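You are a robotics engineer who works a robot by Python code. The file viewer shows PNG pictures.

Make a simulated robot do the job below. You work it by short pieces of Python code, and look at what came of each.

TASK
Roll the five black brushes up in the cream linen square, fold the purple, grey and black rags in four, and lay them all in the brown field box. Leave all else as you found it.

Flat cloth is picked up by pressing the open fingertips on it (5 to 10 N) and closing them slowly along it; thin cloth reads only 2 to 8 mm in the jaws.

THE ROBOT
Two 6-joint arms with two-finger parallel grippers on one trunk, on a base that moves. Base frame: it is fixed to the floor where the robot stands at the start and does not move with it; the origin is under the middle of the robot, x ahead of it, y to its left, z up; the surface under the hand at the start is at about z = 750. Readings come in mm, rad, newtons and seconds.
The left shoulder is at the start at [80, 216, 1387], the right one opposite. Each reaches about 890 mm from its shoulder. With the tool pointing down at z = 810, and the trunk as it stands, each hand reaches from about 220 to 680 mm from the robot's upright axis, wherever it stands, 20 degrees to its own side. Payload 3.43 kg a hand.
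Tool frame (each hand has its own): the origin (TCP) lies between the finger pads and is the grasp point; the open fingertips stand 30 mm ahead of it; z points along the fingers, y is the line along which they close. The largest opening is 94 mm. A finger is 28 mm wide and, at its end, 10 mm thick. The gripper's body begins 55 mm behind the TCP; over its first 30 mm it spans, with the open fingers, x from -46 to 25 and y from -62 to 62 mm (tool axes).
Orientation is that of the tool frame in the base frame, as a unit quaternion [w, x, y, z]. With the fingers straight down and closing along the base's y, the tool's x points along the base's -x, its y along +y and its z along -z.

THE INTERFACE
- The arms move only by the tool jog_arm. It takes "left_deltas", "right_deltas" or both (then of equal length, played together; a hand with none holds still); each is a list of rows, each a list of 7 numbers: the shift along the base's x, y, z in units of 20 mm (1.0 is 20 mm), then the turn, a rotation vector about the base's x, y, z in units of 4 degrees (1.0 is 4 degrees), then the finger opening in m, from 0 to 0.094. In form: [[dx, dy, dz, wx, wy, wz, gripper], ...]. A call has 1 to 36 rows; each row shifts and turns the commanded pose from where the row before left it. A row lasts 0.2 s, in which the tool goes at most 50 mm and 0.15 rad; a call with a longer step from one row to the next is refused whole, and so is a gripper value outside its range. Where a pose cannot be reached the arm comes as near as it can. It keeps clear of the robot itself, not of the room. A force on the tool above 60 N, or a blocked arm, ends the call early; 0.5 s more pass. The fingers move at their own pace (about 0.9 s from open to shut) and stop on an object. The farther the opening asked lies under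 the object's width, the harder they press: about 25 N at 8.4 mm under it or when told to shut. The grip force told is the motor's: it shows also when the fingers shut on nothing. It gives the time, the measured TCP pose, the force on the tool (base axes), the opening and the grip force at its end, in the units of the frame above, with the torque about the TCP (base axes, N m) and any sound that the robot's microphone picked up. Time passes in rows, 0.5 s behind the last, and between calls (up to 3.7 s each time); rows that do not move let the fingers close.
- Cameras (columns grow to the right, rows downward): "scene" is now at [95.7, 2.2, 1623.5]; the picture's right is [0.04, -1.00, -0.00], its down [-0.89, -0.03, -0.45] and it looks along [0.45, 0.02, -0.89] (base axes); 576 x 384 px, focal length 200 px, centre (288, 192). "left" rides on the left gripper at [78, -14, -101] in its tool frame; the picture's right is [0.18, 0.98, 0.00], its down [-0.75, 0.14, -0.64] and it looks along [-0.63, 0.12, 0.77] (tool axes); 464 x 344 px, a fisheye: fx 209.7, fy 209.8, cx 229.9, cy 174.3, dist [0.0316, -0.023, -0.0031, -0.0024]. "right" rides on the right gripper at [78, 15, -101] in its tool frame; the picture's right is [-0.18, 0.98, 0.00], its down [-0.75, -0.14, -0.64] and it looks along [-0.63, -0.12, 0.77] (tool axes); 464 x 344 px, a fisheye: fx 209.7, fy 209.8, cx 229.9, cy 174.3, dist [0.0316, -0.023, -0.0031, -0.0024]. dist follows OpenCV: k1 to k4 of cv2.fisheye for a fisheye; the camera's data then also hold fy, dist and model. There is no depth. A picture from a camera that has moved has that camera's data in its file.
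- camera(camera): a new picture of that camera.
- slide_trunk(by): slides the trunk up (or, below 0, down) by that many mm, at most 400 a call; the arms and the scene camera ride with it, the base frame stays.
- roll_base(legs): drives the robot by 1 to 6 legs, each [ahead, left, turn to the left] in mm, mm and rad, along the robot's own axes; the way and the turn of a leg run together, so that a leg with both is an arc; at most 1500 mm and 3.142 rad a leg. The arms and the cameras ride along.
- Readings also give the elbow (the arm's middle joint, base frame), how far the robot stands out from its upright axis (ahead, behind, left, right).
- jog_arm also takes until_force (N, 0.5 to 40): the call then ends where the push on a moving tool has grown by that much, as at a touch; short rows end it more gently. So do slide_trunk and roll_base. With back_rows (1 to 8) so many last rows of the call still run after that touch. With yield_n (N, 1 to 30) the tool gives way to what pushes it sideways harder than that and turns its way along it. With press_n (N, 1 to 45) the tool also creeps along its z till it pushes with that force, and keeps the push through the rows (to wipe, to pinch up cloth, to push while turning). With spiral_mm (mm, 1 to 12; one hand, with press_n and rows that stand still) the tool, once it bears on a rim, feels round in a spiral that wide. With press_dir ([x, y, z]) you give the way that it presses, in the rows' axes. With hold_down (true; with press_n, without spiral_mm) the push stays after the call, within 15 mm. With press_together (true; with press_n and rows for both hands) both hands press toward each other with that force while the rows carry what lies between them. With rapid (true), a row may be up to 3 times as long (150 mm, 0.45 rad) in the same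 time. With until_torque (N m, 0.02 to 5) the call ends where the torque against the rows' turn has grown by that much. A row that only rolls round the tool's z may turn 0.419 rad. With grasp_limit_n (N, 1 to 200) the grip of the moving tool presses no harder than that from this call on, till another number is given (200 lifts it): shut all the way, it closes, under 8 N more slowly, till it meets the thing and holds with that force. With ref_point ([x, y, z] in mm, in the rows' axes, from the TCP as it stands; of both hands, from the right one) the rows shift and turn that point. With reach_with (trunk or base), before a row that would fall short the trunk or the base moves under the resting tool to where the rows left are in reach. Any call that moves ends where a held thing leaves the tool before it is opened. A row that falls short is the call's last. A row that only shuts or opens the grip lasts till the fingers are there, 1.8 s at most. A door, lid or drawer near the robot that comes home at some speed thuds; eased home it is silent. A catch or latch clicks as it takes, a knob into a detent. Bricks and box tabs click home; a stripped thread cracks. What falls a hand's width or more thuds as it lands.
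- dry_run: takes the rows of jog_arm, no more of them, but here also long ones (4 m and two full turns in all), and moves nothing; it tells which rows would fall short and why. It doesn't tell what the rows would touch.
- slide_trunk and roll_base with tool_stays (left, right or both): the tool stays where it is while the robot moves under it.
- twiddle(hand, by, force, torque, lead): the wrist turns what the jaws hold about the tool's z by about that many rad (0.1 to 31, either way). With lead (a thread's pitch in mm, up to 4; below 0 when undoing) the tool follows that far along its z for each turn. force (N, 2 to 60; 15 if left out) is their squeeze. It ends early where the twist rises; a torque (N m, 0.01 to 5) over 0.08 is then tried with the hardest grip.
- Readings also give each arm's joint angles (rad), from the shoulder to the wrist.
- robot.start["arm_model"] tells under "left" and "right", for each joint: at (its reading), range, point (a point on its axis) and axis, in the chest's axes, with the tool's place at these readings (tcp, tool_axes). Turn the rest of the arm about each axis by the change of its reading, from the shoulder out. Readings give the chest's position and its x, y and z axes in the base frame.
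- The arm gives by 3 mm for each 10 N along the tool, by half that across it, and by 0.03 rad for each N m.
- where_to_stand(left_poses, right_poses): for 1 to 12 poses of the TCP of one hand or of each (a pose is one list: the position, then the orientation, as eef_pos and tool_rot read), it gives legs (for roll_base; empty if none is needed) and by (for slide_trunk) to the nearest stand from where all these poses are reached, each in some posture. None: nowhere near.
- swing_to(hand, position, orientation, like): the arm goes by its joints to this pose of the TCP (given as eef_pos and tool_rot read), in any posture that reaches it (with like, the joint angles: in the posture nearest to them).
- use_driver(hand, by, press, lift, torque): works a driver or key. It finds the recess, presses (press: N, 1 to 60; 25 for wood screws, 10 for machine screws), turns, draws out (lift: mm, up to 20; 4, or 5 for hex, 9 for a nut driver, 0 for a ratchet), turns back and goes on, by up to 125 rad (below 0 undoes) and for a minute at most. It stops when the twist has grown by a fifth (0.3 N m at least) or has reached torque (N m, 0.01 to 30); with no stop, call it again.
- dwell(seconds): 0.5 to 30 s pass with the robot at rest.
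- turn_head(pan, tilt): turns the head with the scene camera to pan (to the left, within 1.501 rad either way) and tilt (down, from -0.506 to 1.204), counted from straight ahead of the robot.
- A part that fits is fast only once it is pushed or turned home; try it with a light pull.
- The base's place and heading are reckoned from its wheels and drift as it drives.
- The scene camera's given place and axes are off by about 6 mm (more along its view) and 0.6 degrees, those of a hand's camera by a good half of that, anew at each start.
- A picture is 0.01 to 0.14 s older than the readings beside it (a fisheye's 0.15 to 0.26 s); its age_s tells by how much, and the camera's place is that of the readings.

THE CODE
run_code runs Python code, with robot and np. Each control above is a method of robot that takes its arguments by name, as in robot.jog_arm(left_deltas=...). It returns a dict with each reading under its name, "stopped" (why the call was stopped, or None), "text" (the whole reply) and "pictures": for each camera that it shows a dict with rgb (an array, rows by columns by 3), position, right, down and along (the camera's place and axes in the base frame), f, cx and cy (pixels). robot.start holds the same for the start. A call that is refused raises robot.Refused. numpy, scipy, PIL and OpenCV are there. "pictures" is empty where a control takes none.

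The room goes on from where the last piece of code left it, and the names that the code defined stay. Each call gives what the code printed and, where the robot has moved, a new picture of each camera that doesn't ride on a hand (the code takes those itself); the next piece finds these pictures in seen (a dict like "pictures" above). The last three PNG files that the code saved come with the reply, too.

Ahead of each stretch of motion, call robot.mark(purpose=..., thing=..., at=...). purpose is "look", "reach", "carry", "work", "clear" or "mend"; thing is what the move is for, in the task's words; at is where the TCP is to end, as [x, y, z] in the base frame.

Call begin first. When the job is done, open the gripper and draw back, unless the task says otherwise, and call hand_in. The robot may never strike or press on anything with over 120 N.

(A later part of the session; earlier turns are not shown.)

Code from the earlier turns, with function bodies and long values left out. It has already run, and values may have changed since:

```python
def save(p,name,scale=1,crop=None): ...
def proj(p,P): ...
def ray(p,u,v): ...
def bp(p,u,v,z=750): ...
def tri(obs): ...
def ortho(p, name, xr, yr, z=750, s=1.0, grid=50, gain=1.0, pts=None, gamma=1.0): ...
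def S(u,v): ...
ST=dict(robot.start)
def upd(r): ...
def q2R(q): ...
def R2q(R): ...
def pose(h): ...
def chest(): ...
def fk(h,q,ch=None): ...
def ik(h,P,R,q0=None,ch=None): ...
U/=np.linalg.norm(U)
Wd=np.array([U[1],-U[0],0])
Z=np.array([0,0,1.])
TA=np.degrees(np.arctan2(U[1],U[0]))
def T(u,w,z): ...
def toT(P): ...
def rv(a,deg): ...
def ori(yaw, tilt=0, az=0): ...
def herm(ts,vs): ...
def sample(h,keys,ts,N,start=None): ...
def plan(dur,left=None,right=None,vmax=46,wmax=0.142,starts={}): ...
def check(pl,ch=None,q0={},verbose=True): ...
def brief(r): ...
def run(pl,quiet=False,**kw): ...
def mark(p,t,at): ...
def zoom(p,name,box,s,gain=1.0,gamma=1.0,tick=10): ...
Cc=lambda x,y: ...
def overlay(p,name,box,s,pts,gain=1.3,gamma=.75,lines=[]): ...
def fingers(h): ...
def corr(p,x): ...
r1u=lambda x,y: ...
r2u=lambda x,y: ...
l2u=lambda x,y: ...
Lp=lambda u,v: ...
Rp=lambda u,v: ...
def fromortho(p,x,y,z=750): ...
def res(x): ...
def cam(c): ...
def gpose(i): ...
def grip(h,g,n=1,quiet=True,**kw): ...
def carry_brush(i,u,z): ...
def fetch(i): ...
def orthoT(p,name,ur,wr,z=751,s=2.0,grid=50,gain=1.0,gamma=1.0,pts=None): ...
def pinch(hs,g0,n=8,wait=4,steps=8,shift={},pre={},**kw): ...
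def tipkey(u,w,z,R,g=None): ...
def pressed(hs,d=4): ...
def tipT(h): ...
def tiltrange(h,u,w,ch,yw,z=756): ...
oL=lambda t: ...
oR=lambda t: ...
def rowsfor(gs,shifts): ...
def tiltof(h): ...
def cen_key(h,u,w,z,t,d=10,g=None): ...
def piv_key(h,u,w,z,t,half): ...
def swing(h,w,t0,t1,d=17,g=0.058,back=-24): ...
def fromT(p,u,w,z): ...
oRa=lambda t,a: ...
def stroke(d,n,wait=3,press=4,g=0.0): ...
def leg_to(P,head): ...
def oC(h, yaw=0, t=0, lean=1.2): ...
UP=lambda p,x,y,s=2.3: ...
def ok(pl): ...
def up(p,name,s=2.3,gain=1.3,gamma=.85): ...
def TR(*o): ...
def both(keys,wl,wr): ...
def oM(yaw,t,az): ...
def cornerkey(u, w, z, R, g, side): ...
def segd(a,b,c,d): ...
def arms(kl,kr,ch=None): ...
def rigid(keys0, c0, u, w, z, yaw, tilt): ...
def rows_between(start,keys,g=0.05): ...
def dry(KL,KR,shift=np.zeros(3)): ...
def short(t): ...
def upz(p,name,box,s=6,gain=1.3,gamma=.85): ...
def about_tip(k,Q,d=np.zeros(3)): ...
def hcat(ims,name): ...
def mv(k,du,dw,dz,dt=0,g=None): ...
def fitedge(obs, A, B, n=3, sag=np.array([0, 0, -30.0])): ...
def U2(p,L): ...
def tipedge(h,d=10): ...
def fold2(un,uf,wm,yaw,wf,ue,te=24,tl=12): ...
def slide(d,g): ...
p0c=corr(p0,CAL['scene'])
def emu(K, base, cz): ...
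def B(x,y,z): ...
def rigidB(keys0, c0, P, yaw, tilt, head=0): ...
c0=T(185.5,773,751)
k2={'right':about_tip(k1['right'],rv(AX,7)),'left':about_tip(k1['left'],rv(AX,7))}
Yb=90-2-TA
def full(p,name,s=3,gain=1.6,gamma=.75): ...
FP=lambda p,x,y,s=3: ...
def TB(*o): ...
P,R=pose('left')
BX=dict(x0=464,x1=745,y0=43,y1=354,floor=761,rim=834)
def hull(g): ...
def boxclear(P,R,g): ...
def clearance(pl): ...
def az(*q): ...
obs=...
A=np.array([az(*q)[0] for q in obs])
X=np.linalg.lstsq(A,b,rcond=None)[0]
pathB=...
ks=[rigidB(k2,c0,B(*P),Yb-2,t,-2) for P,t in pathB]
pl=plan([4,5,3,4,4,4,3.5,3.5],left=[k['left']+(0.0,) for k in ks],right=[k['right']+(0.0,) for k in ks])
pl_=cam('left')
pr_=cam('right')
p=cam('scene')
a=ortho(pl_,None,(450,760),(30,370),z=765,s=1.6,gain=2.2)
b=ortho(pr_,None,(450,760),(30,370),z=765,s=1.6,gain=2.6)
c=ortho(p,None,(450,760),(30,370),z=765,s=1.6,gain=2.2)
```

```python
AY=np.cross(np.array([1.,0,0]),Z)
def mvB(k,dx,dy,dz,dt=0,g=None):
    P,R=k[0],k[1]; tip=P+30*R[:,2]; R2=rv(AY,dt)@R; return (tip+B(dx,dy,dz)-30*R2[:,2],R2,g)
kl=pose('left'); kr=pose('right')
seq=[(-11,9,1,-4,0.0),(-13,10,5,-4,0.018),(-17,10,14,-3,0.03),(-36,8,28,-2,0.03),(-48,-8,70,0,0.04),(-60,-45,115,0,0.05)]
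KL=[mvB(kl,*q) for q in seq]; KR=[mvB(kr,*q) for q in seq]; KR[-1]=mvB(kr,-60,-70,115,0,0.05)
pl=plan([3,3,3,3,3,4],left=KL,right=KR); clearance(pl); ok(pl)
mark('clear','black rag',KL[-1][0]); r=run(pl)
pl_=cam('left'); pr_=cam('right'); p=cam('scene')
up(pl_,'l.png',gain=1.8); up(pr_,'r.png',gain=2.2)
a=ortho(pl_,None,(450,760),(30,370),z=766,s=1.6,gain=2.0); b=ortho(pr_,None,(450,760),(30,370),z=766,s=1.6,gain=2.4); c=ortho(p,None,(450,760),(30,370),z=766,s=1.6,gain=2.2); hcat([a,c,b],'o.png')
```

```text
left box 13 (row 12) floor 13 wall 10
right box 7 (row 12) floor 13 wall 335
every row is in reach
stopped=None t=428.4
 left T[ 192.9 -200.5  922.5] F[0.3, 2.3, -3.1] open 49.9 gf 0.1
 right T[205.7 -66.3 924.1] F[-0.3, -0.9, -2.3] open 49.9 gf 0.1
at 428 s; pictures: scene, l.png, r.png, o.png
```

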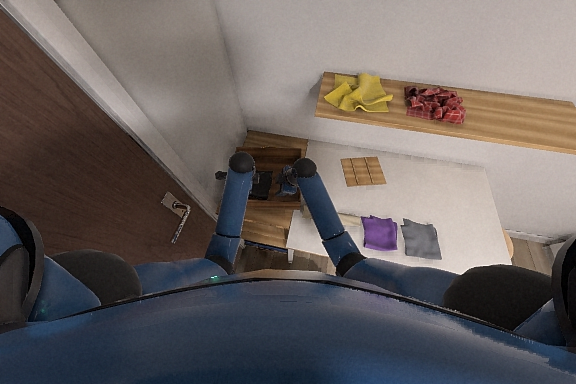

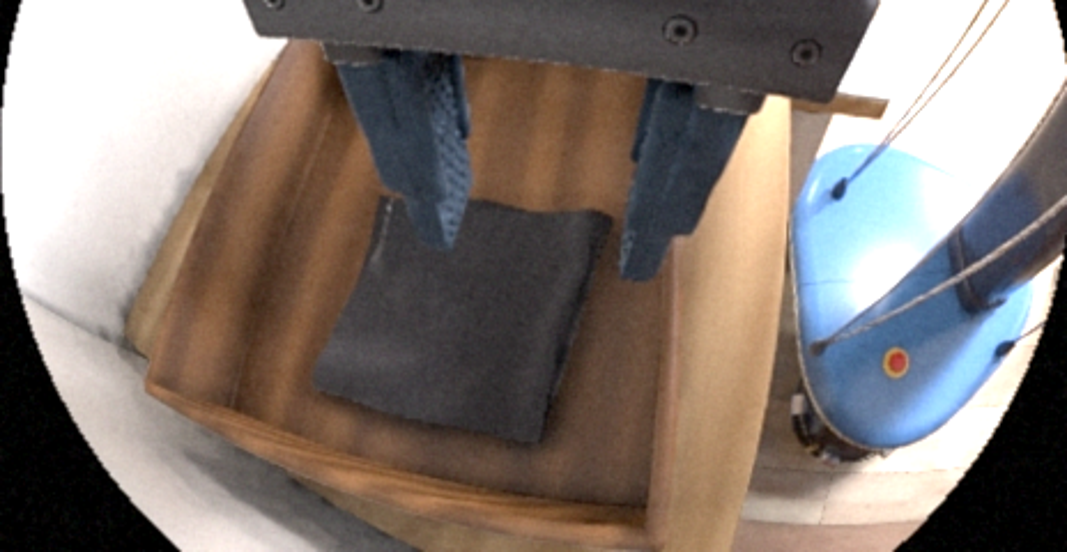

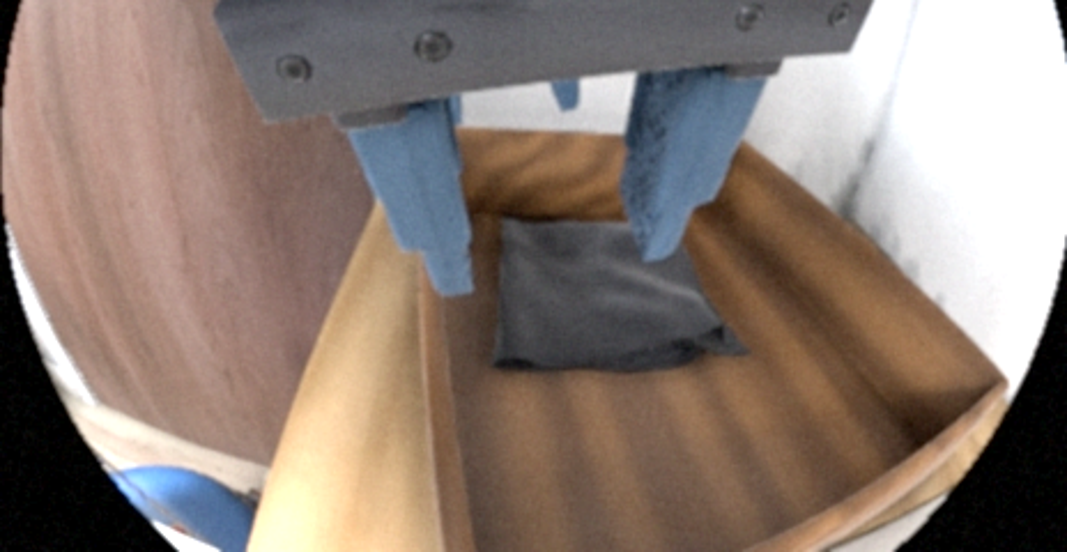

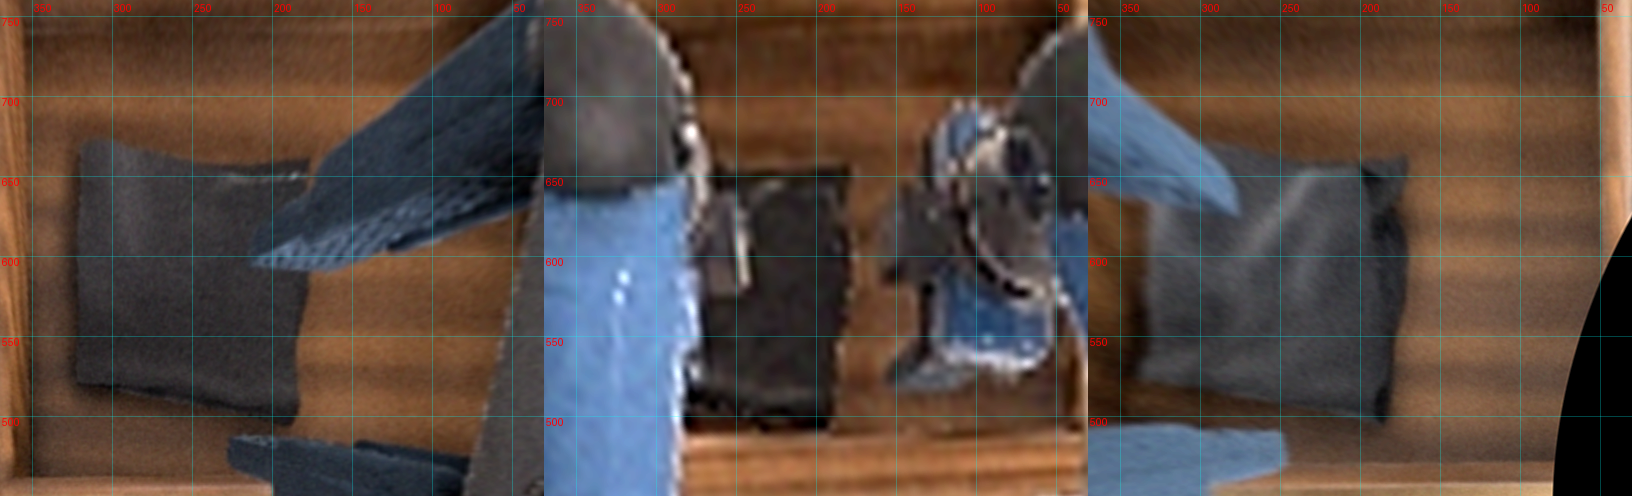

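```python
a=orthoT(pl_,None,(-1500,300),(-500,1700),z=0,s=0.35,grid=200,gain=1.0); b=orthoT(pr_,None,(-1500,300),(-500,1700),z=0,s=0.35,grid=200,gain=1.3); hcat([a,b],'o.png')
full(pl_,'l.png',s=2.5,gain=0.9,gamma=1.0); full(pr_,'r.png',s=2.5,gain=1.2,gamma=1)
```

```text
at 428 s; pictures: o.png, l.png, r.png
```

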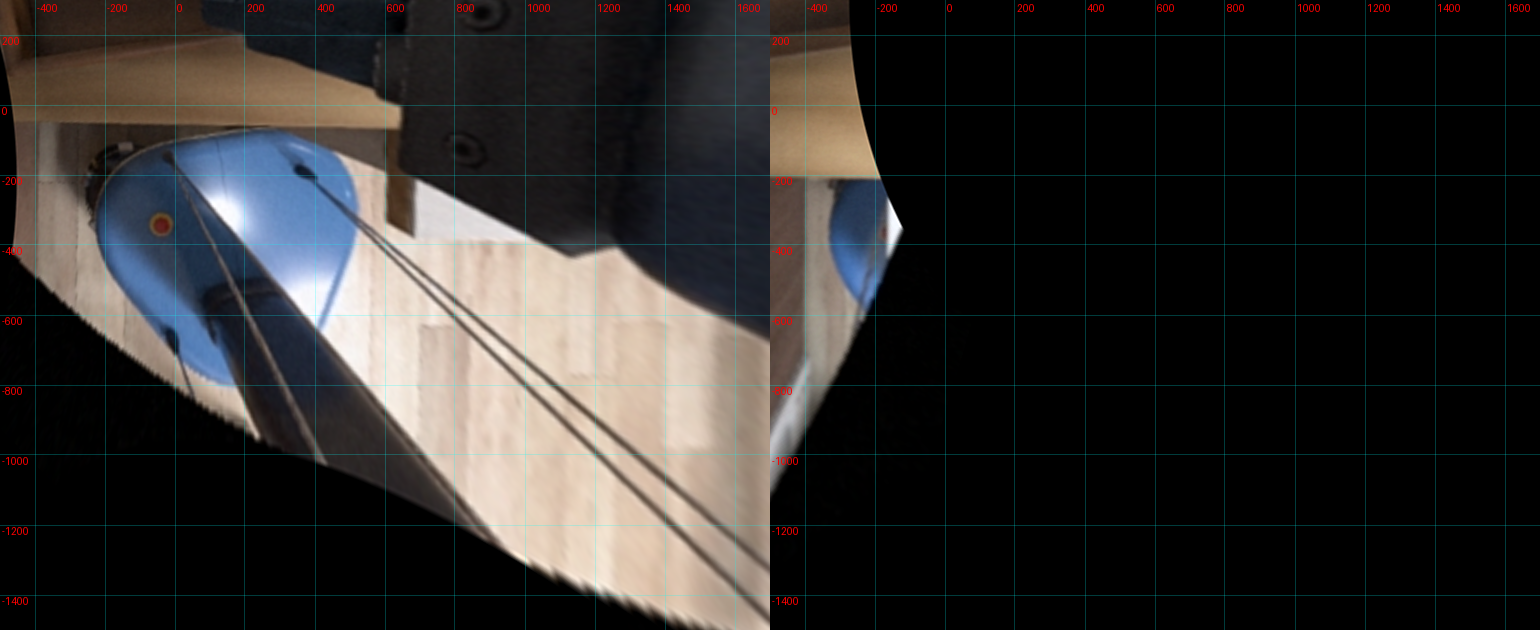

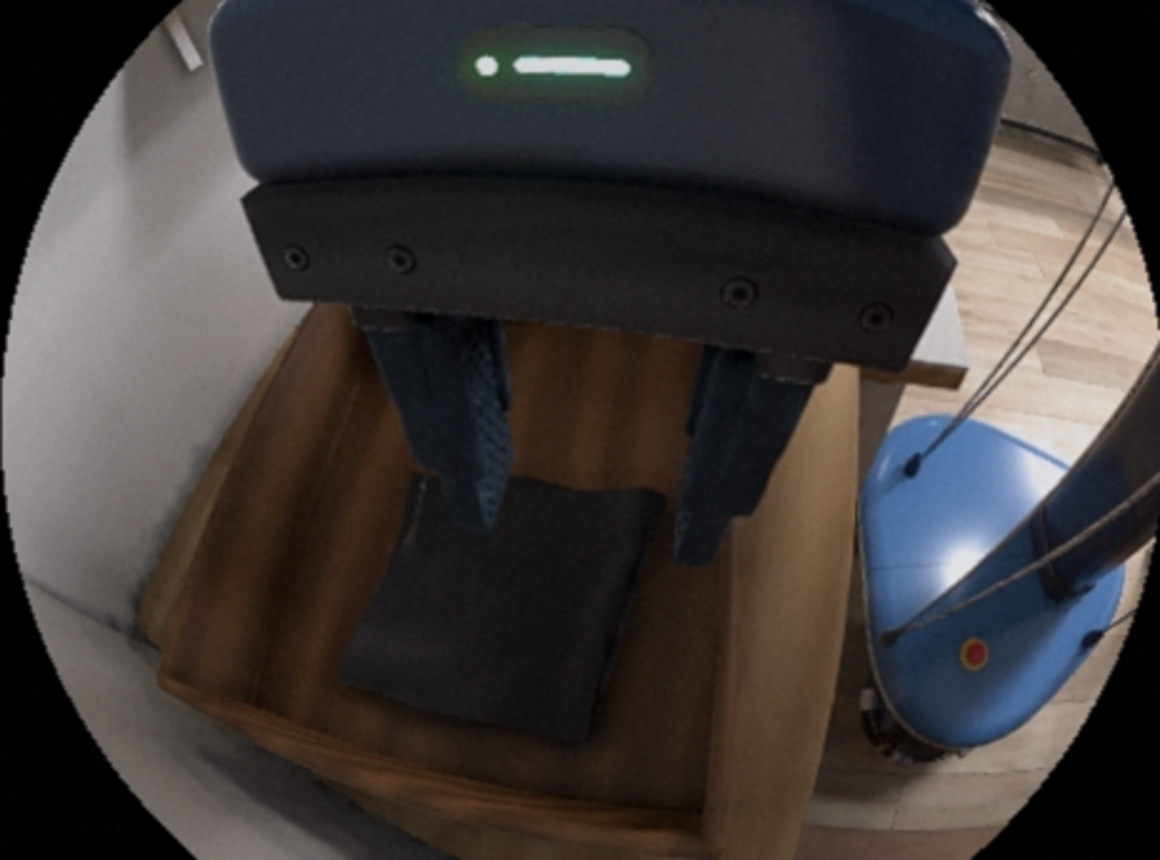

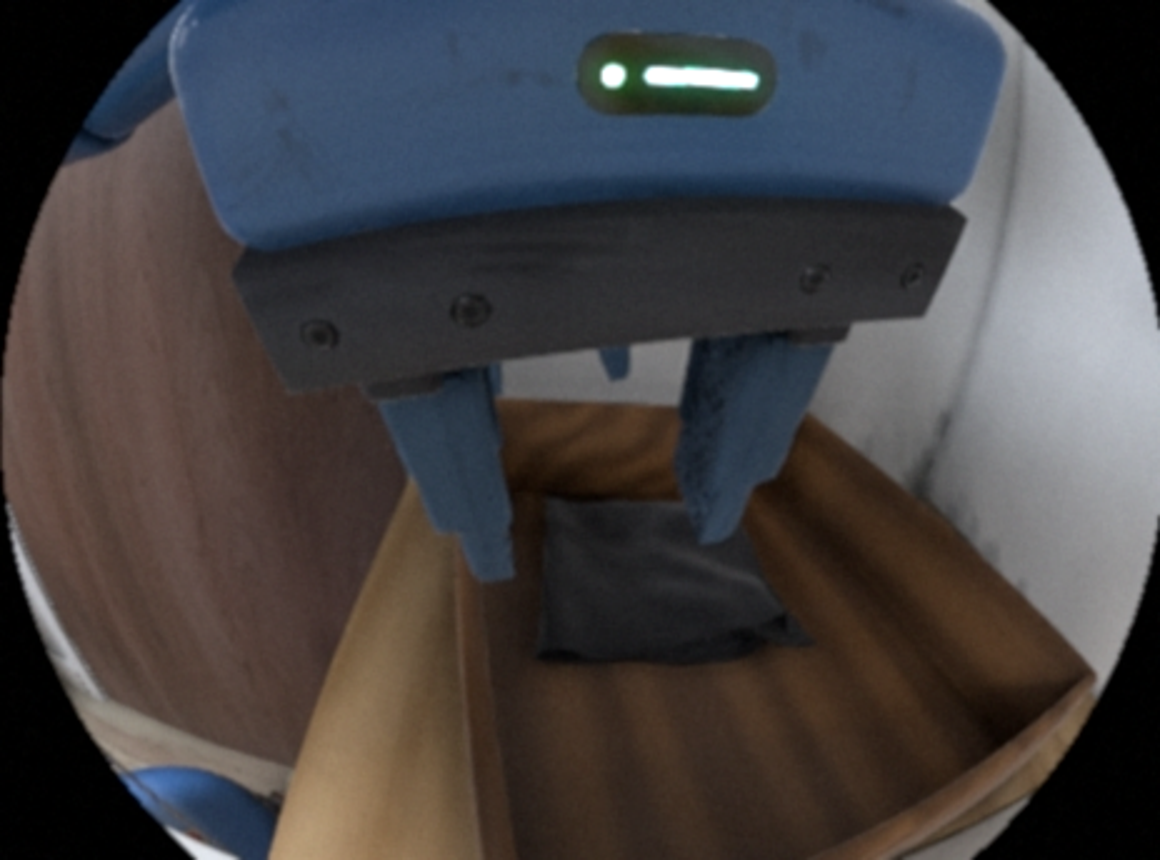

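```python
def farkey(h,u,w,z,t,g,yaw=0):
    R=rv(Z,yaw)@(oL(t) if h=='left' else oR(t)); c=rv(Z,yaw)@(U*np.cos(np.radians(t))+Z*np.sin(np.radians(t)))
    return (T(u,w,z)-g*500*c-30*R[:,2],R,g)
def pairF(keys,wc,sep=115):
    return [farkey('left',u,wc-sep/2,z,t,g) for u,z,t,g in keys],[farkey('right',u,wc+sep/2,z,t,g) for u,z,t,g in keys]
def stand(u,w,head=None): P=T(u,w,0); return (P[0],P[1],TA if head is None else head)
keys=[(110,830,5,.07),(110,752,0,.07),(50,752,0,.07),(4,752,5,.07),(2,754,25,.07),(0,756,45,.07),(-2,757,65,.07),(-2,757,65,.005),(0,790,55,0),(15,840,40,0),(30,900,28,0),(40,985,20,0)]
for wc,ub,wb in ((388,-500,388),(388,-500,300),(388,-470,388),(388,-530,388)):
    for cz in (1398,1340):
        KL,KR=pairF(keys,wc); b=stand(ub,wb)
        print(wc,ub,wb,cz,short(dry(emu(KL,b,cz),emu(KR,b,cz))))
```

```text
388 -500 388 1398 every row is in reach
388 -500 388 1340 every row is in reach
388 -500 300 1398 left hand would fall short: row 2 (row 2: the arm is stretched; short by 8.0 mm
388 -500 300 1340 right hand would fall short: row 12 (row 12: joint 5 at its end (1 is at the shoulder); short by 4.0 mm
388 -470 388 1398 every row is in reach
388 -470 388 1340 left hand would fall short: row 12 (row 12: joint 5 at its end (1 is at the shoulder); short by 8.0 mm | right hand would fall short: row 12 (row 12: joint 5 at its end (1 is at the shoulder); short by 9.0 mm
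388 -530 388 1398 left hand would fall short: row 2 (row 2: the arm is stretched; short by 4.0 mm
388 -530 388 1340 every row is in reach
at 428 s; pictures: scene
```

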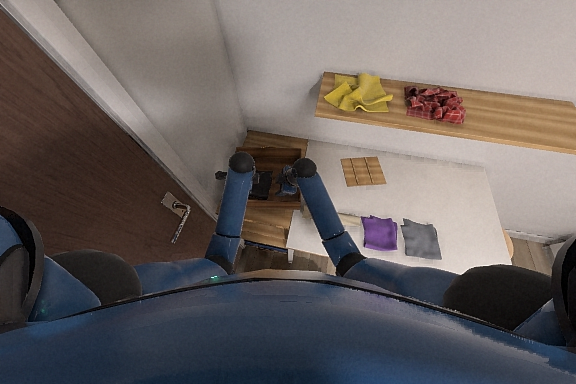

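```python
b=stand(-478,385); leg=leg_to(b[:2],TA); print(leg)
mark('reach','purple rag',T(20,330,922))
r=upd(robot.roll_base(legs=[leg])); brief(r); print(ST['robot x, y, heading'],toT(chest()[0]))
pl_=cam('left'); pr_=cam('right'); p=cam('scene')
up(pl_,'l.png'); up(pr_,'r.png',gain=1.4)
a=orthoT(pl_,None,(-30,260),(270,500),z=751,s=2.2,gain=1.2); b=orthoT(pr_,None,(-30,260),(270,500),z=751,s=2.2,gain=1.3); c=orthoT(p,None,(-30,260),(270,500),z=751,s=2.2,gain=1.3); hcat([a,c,b],'o.png')
```

```text
[-233.4596209097013, -313.5523184019734, -0.15147278649215762]
stopped=None t=431.5
 left T[ 19.7 203.8 921.5] F[0.4, 2.9, -1.6] open 49.9 gf 0.0
 right T[ 12.3 338.3 923.2] F[-1.2, -1.7, -0.2] open 49.9 gf 0.2
[-249.1, -239.9, -0.137] [-475.93352139  385.96326667 1397.7       ]
at 432 s; pictures: scene, l.png, r.png, o.png
```

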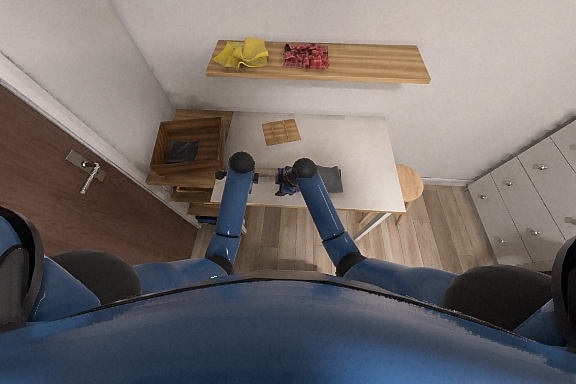

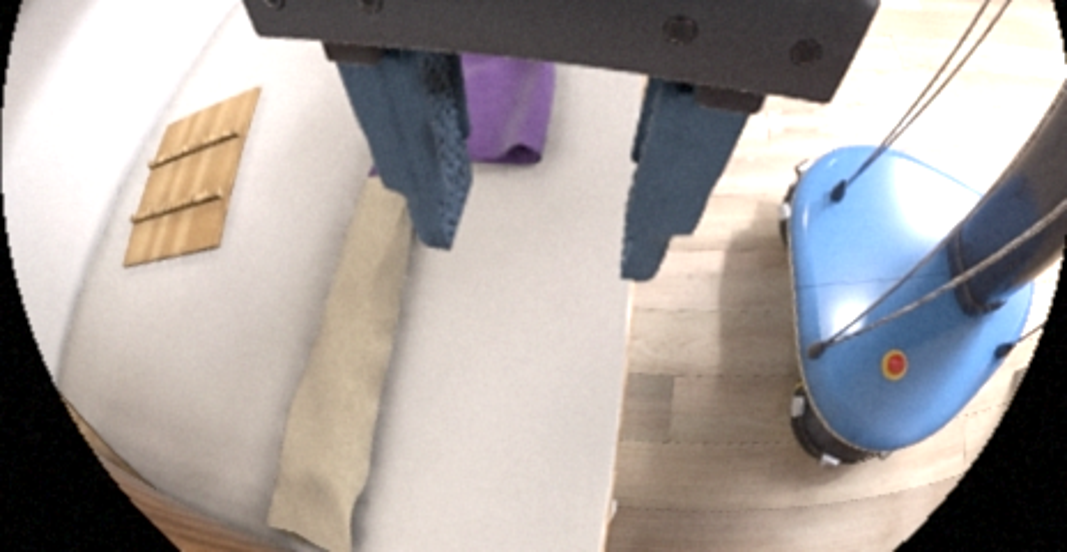

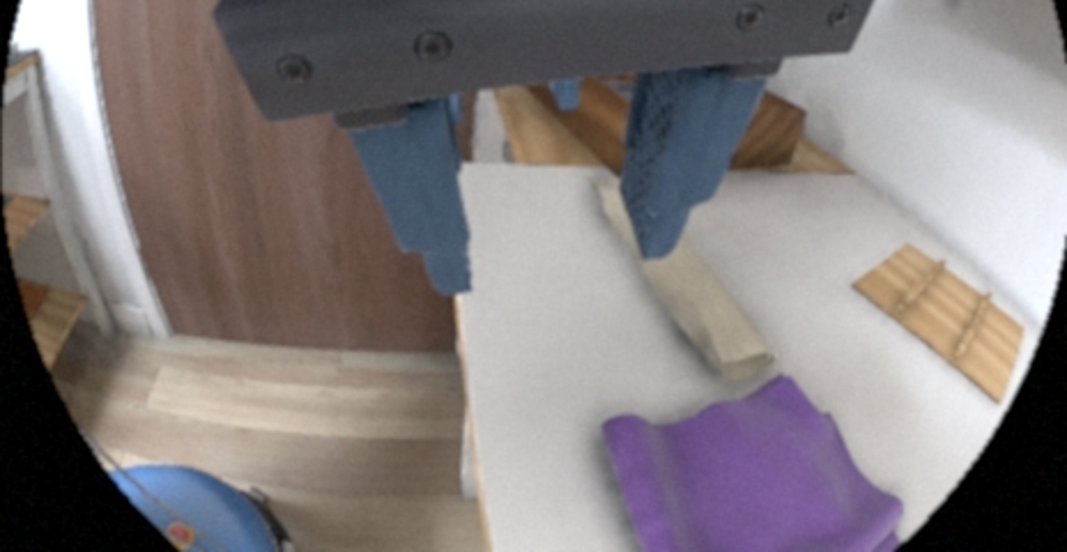

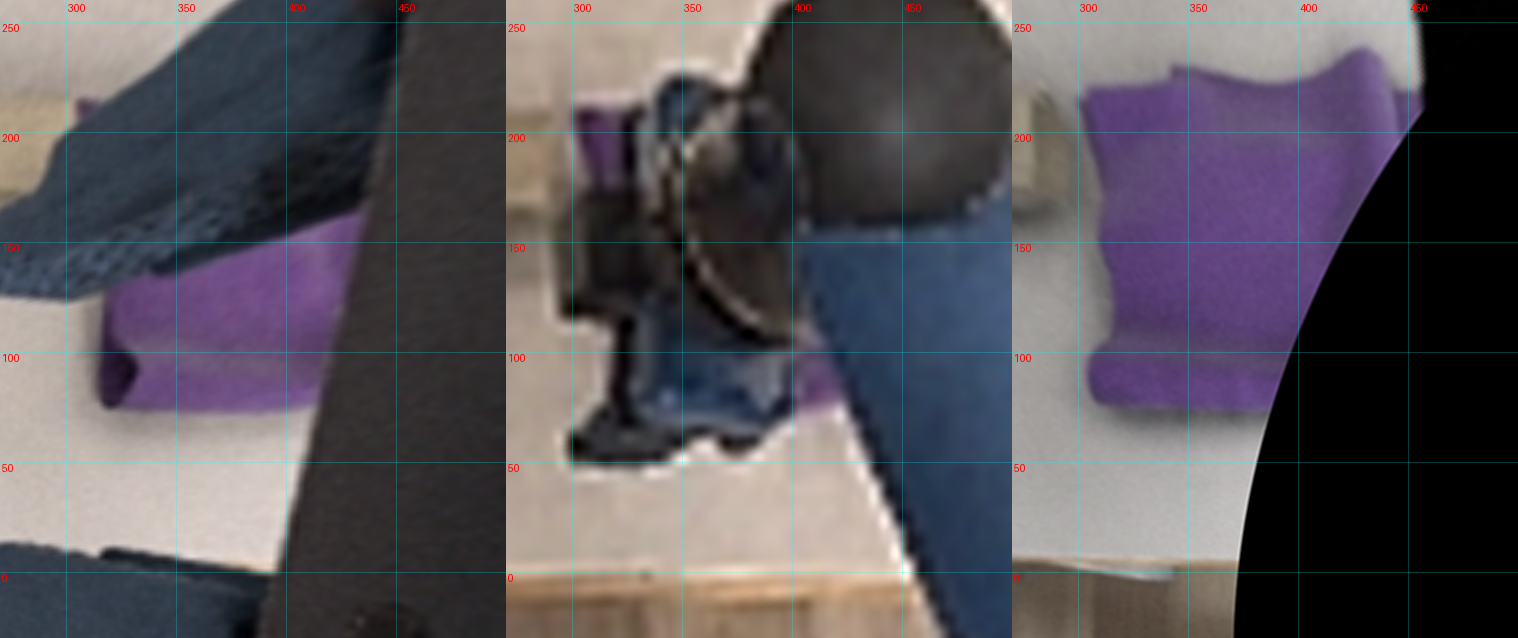

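```python
KL=[farkey('left',95,275,865,6,.07),farkey('left',108,329,795,1,.07)]
KR=[farkey('right',98,400,865,6,.07),farkey('right',116,444,795,1,.07)]
pl=plan([5,6],left=KL,right=KR); check(pl); ok(pl)
mark('reach','purple rag',KL[-1][0]); r=run(pl)
pl_=cam('left'); pr_=cam('right')
up(pl_,'l.png'); up(pr_,'r.png',gain=1.4)
a=orthoT(pl_,None,(-30,260),(250,520),z=751,s=2.6,gain=1.2); b=orthoT(pr_,None,(-30,260),(250,520),z=751,s=2.6,gain=1.3); hcat([a,b],'o.png')
```

```text
left rows 11 ikerr 0.0 shelf 268 elbow z 1040 maxdq 0.09 q5min 1.51 qend [-0.33  0.41  0.    1.13 -0.01 -1.51 -1.24]
right rows 11 ikerr 0.0 shelf 260 elbow z 1046 maxdq 0.09 q5min 1.5 qend [-0.32  0.42  0.    1.1  -0.   -1.5  -1.25]
every row is in reach
stopped=None t=434.9
 left T[ 72.  329.6 825.3] F[1.2, 0.0, -2.2] open 69.9 gf 0.2
 right T[ 79.1 444.4 825.6] F[0.2, -0.1, -1.0] open 69.9 gf 0.0
at 435 s; pictures: scene, l.png, r.png, o.png
```

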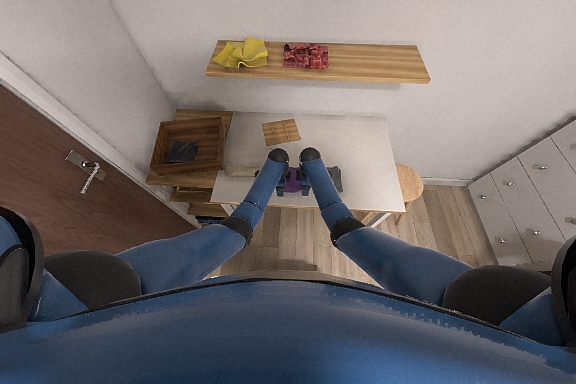

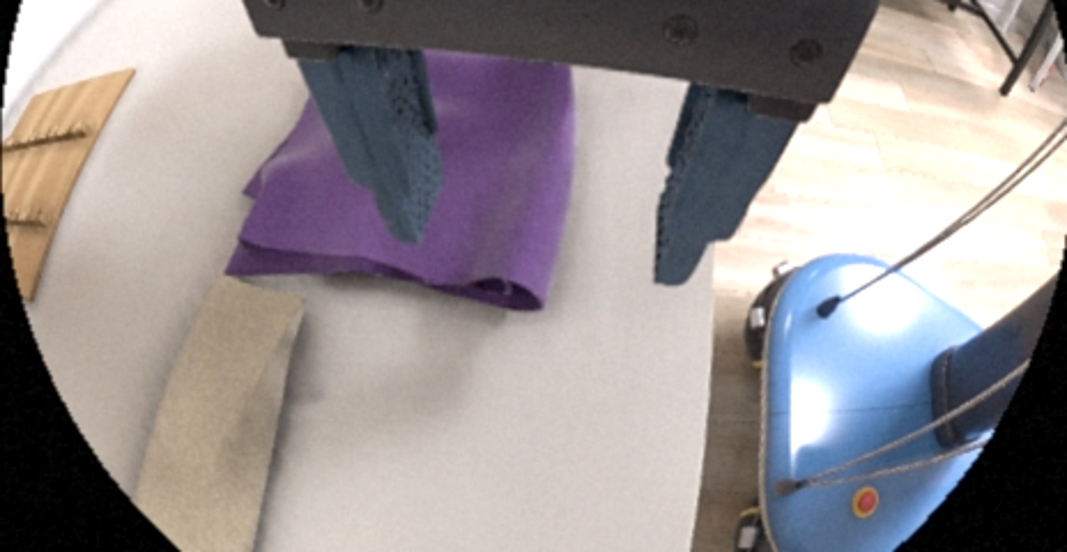

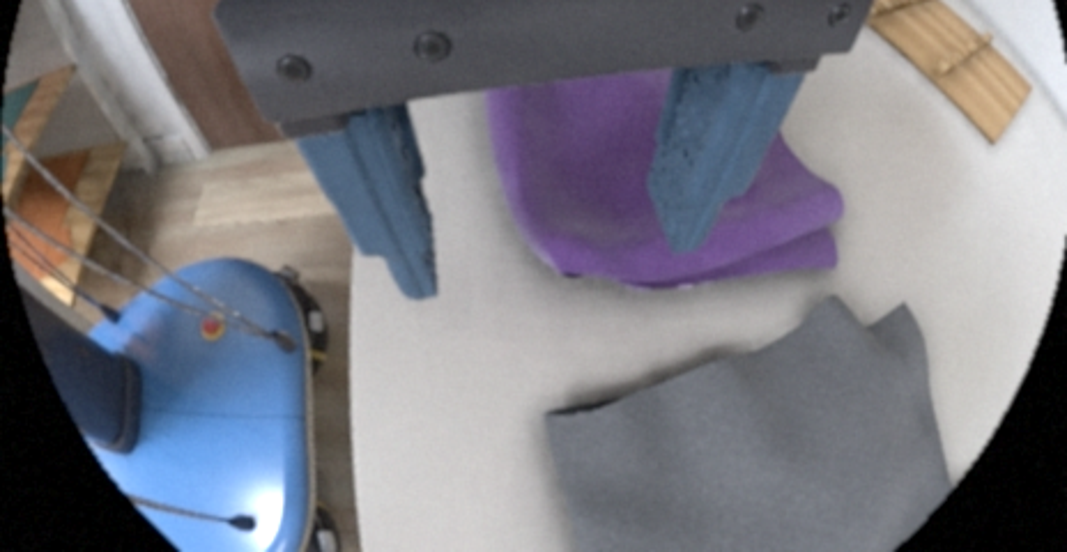

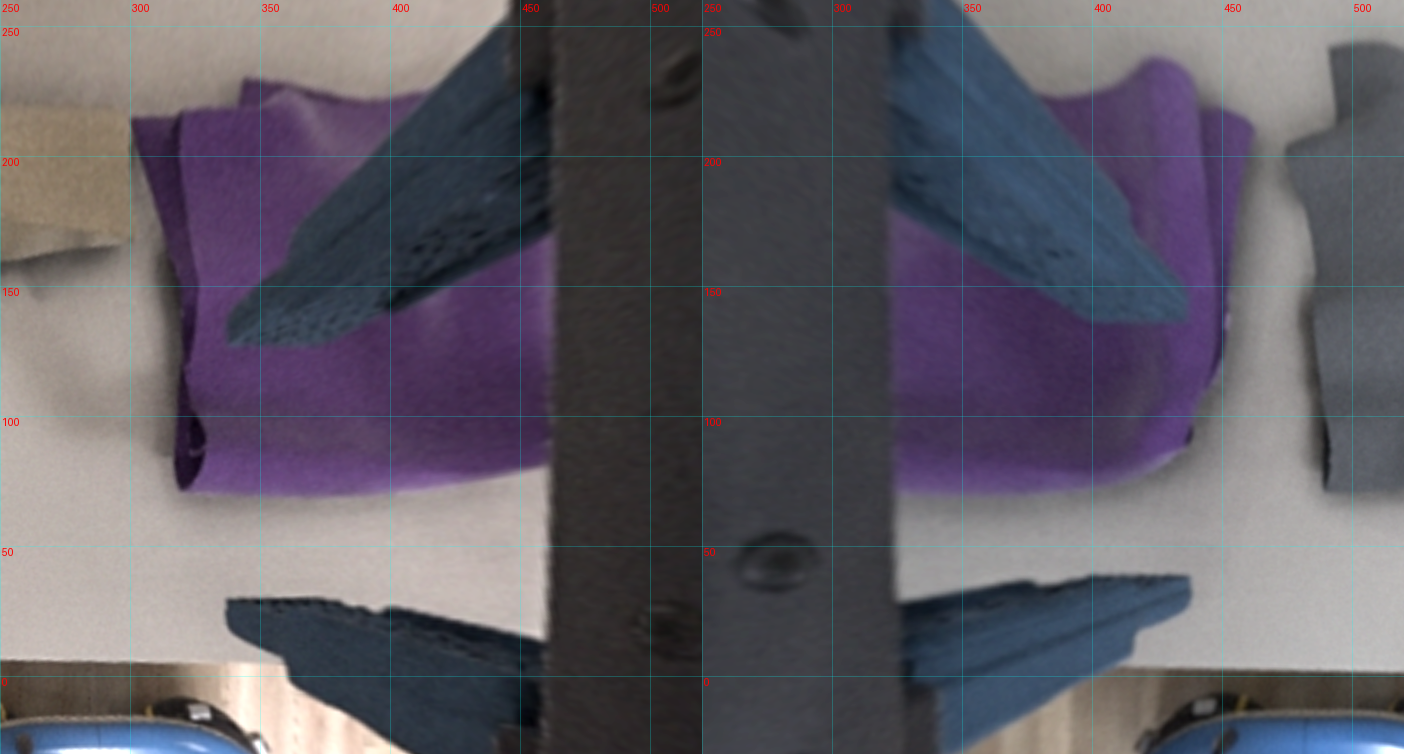

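```python
KL=[farkey('left',110,328,759,0,.07)]; KR=[farkey('right',121,441.5,759,0,.07)]
pl=plan([4],left=KL,right=KR); ok(pl)
mark('reach','purple rag',KL[-1][0]); r=run(pl,quiet=True)
n=10; w_=np.diff((1-np.cos(np.linspace(0,np.pi,n+1)))/2)
def slide(d,g): return rowsfor([g]*(n+3),[-3*Z]+[np.zeros(3)]*2+[d*x for x in w_])
mark('work','purple rag',pose('left')[0]-101*U-6*Z)
r=upd(robot.jog_arm(left_deltas=slide(-101*U,0.07),right_deltas=slide(-113*U,0.07),press_n=4)); brief(r)
pl_=cam('left'); pr_=cam('right')
up(pl_,'l.png'); up(pr_,'r.png',gain=1.4)
a=orthoT(pl_,None,(-70,160),(250,520),z=751,s=2.6,gain=1.2); b=orthoT(pr_,None,(-70,160),(250,520),z=751,s=2.6,gain=1.3); hcat([a,b],'o.png')
print(tipT('left'),tipT('right'))
```

```text
every row is in reach
stopped=None t=439.2
 left T[-23.7 328.2 783.9] F[3.3, -0.4, 4.4] open 70.4 gf 0.4
 right T[-26.  441.5 782.8] F[2.7, -0.5, 3.7] open 70.2 gf 0.8
[-23.31303796 328.27600004 753.90204146] [-25.63291911 441.41026118 752.80245751]
at 439 s; pictures: scene, l.png, r.png, o.png
```

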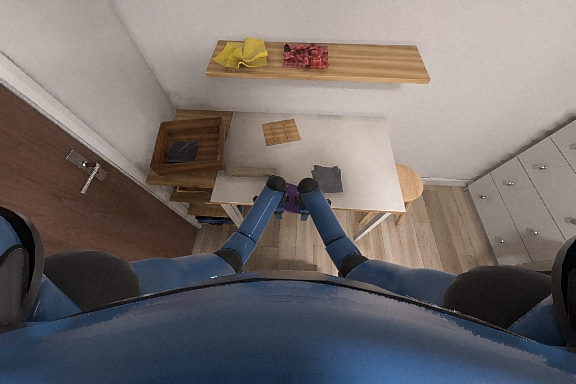

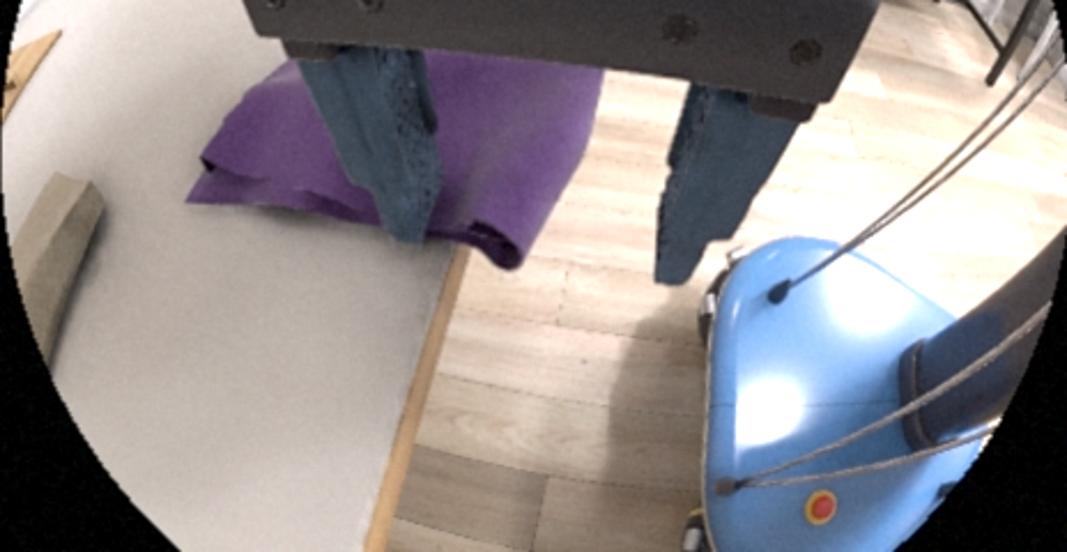

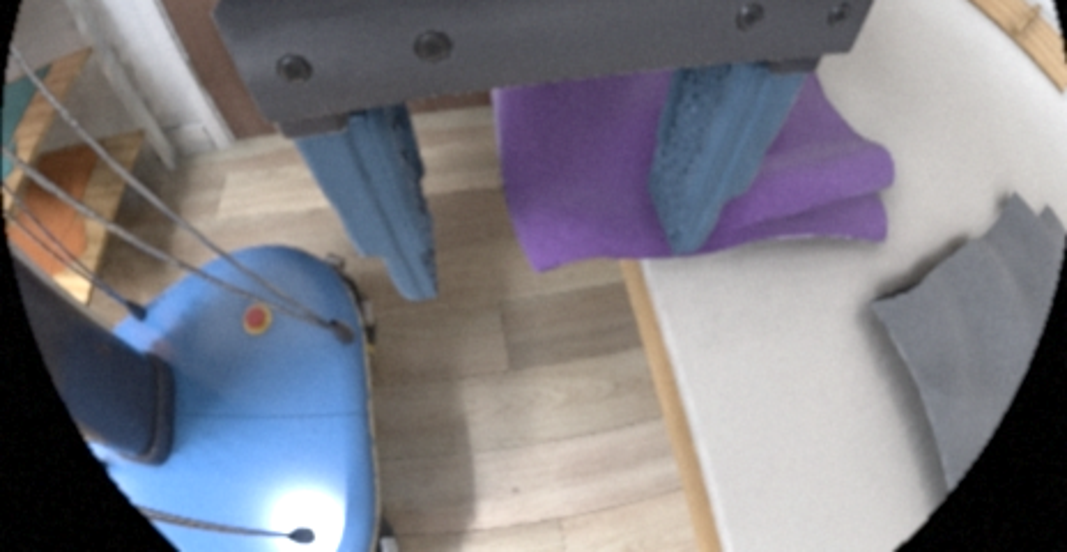

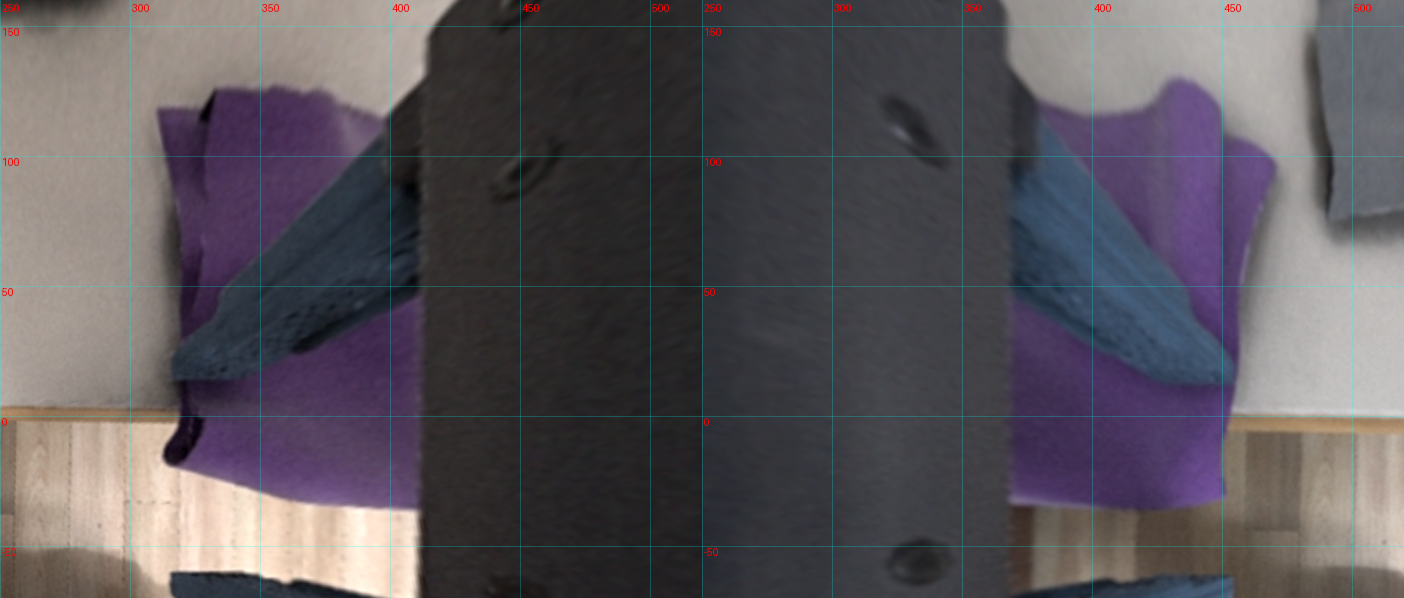

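```python
st=pressed(['left','right'],1.5)
def edgekeys(h,w,ue,u1,z1): return [farkey(h,u1,w,z1,0,.07),farkey(h,ue+1,w,758,12,.07),farkey(h,ue-1,w,760,38,.07),farkey(h,ue-2,w,760,65,.07)]
KL=edgekeys('left',329.5,3,1,752.6); KR=edgekeys('right',442.5,1,3,751.6)
pl=plan([3,3,4,5],left=KL,right=KR,starts=st); check(pl); ok(pl)
mark('reach','purple rag',KL[-1][0]); r=run(pl)
pl_=cam('left'); pr_=cam('right')
up(pl_,'l.png'); up(pr_,'r.png',gain=1.4)
print(tipT('left'),tipT('right'))
```

```text
left rows 15 ikerr 0.0 shelf 371 elbow z 1034 maxdq 0.32 q5min 0.62 qend [-0.75 -0.13  0.    1.12 -1.6  -0.66  0.4 ]
right rows 15 ikerr 0.0 shelf 374 elbow z 1034 maxdq 0.31 q5min 0.64 qend [-0.76 -0.13  0.    1.12 -1.59 -0.68  0.4 ]
every row is in reach
stopped=None t=442.5
 left T[-43.2 329.4 738.9] F[-0.5, -0.3, 2.9] open 69.9 gf 0.0
 right T[-44.2 442.7 740.1] F[0.3, -1.3, 1.4] open 69.9 gf 0.1
[-16.19037513 329.43015693 725.81934196] [-17.20452686 442.79491119 727.06931893]
at 443 s; pictures: scene, l.png, r.png
```

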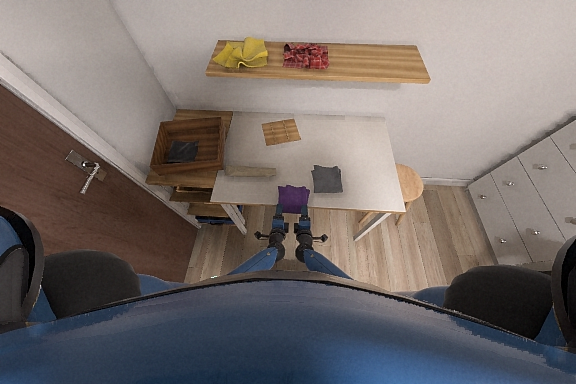

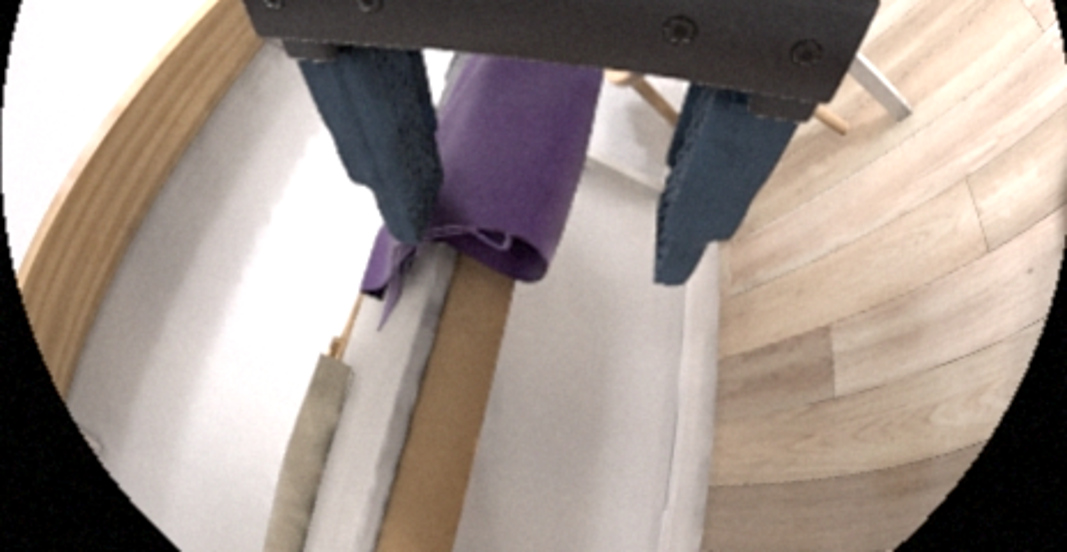

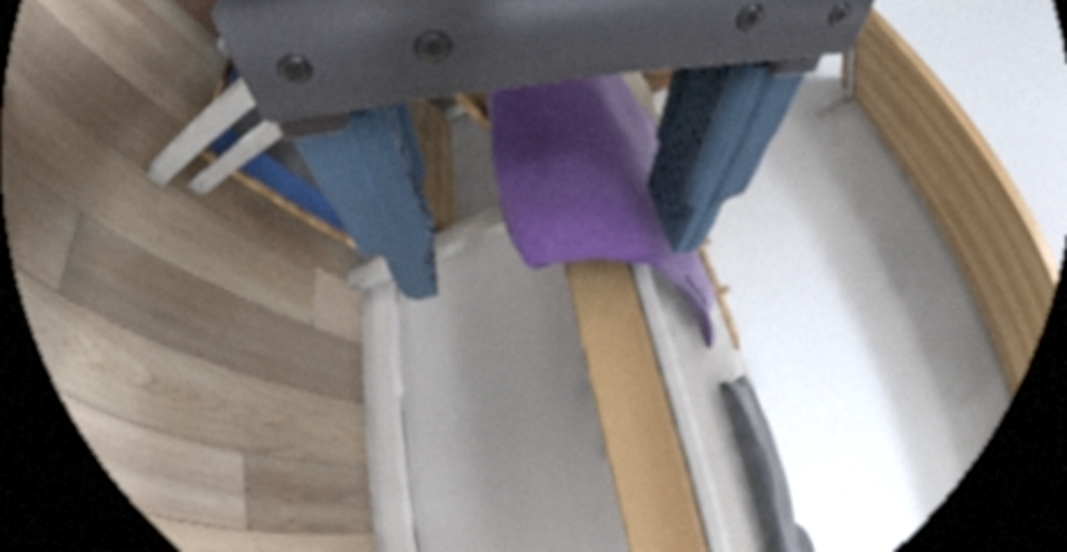

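```python
def atw(q,w_):
    d=ray(*q); o=q[0]['position']; return o+d*((T(0,w_,0)-o)@Wd)/(d@Wd)
def intool(h,X): P,R=pose(h); v=R.T@(X-P); return 'depth %.0f side %.0f y %.0f'%(30-v[2],v[0],v[1])
for w_ in (314,319):
    for n,q in (('apex',(537,280)),('loop top',(535,248)),('inner',(509,244)),('at edge',(445,232))):
        X=atw(UP(pl_,*q),w_); print(w_,n,toT(X).round(),intool('left',X))
for w_ in (446,452):
    X=atw(UP(pr_,536,266),w_); print(w_,toT(X).round(),intool('right',X))
upz(pl_,'l.png',(150,60,310,150),7)
```

```text
314 apex [-12. 314. 722.] depth -5 side 15 y -1
314 loop top [-30. 314. 732.] depth 15 side 15 y -1
314 inner [-27. 314. 738.] depth 15 side 15 y 6
314 at edge [-19. 314. 755.] depth 15 side 15 y 25
319 apex [ -2. 319. 718.] depth -16 side 10 y -0
319 loop top [-21. 319. 729.] depth 6 side 10 y 0
319 inner [-18. 319. 736.] depth 6 side 10 y 8
319 at edge [-10. 319. 754.] depth 6 side 10 y 28
446 [ -8. 446. 717.] depth -12 side 3 y 5
452 [-20. 452. 722.] depth 0 side 9 y 6
at 443 s; pictures: l.png
```

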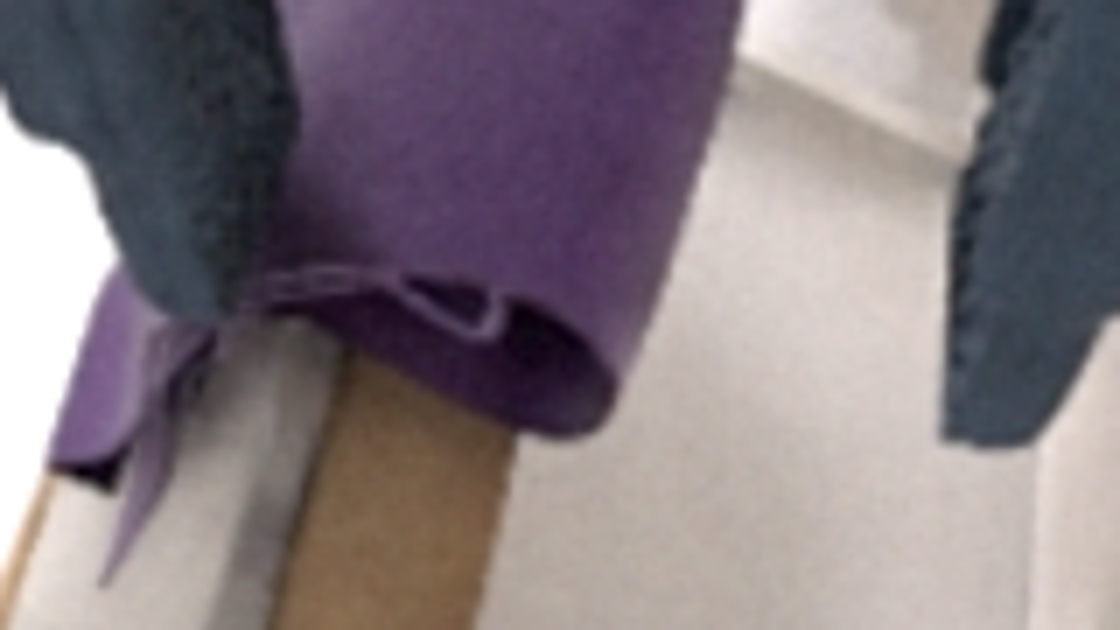

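```python
def nearkey(h,u,w,z,t,g):
    R=(oL(t) if h=='left' else oR(t)); c=U*np.cos(np.radians(t))+Z*np.sin(np.radians(t))
    return (T(u,w,z)+g*500*c-30*R[:,2],R,g)
def scoop(h,w,e,t=80): return [nearkey(h,e-14,w,700,t-6,.07),nearkey(h,e-4,w,708,t,.07),nearkey(h,e-5,w,718,t,.07),nearkey(h,e-13,w,730,t,.07),nearkey(h,e-18,w,744,t,.07),nearkey(h,e-17,w,750,t,.07),nearkey(h,e-4,w,748,t,.07)]
KL=scoop('left',329.5,3); KR=scoop('right',442.5,1)
pl=plan([3,2.5,2,2,2.5,1.5,3],left=KL,right=KR); check(pl); ok(pl)
mark('reach','purple rag',KL[-1][0]); r=run(pl)
pl_=cam('left'); pr_=cam('right')
up(pl_,'l.png'); up(pr_,'r.png',gain=1.4); upz(pl_,'o.png',(170,40,330,150),7)
```

```text
left rows 16 ikerr 0.0 shelf 619 elbow z 1034 maxdq 0.17 q5min 0.65 qend [-0.75 -0.12  0.    1.09 -1.96 -0.8   0.68]
right rows 16 ikerr 0.0 shelf 619 elbow z 1034 maxdq 0.16 q5min 0.68 qend [-0.76 -0.12  0.    1.09 -1.94 -0.82  0.67]
every row is in reach
stopped=None t=446.2
 left T[-24.  329.4 787.8] F[-0.1, 0.3, 2.8] open 69.9 gf 0.0
 right T[-26.  442.6 788. ] F[-0.3, -0.1, 1.3] open 69.9 gf 0.0
at 446 s; pictures: scene, l.png, r.png, o.png
```

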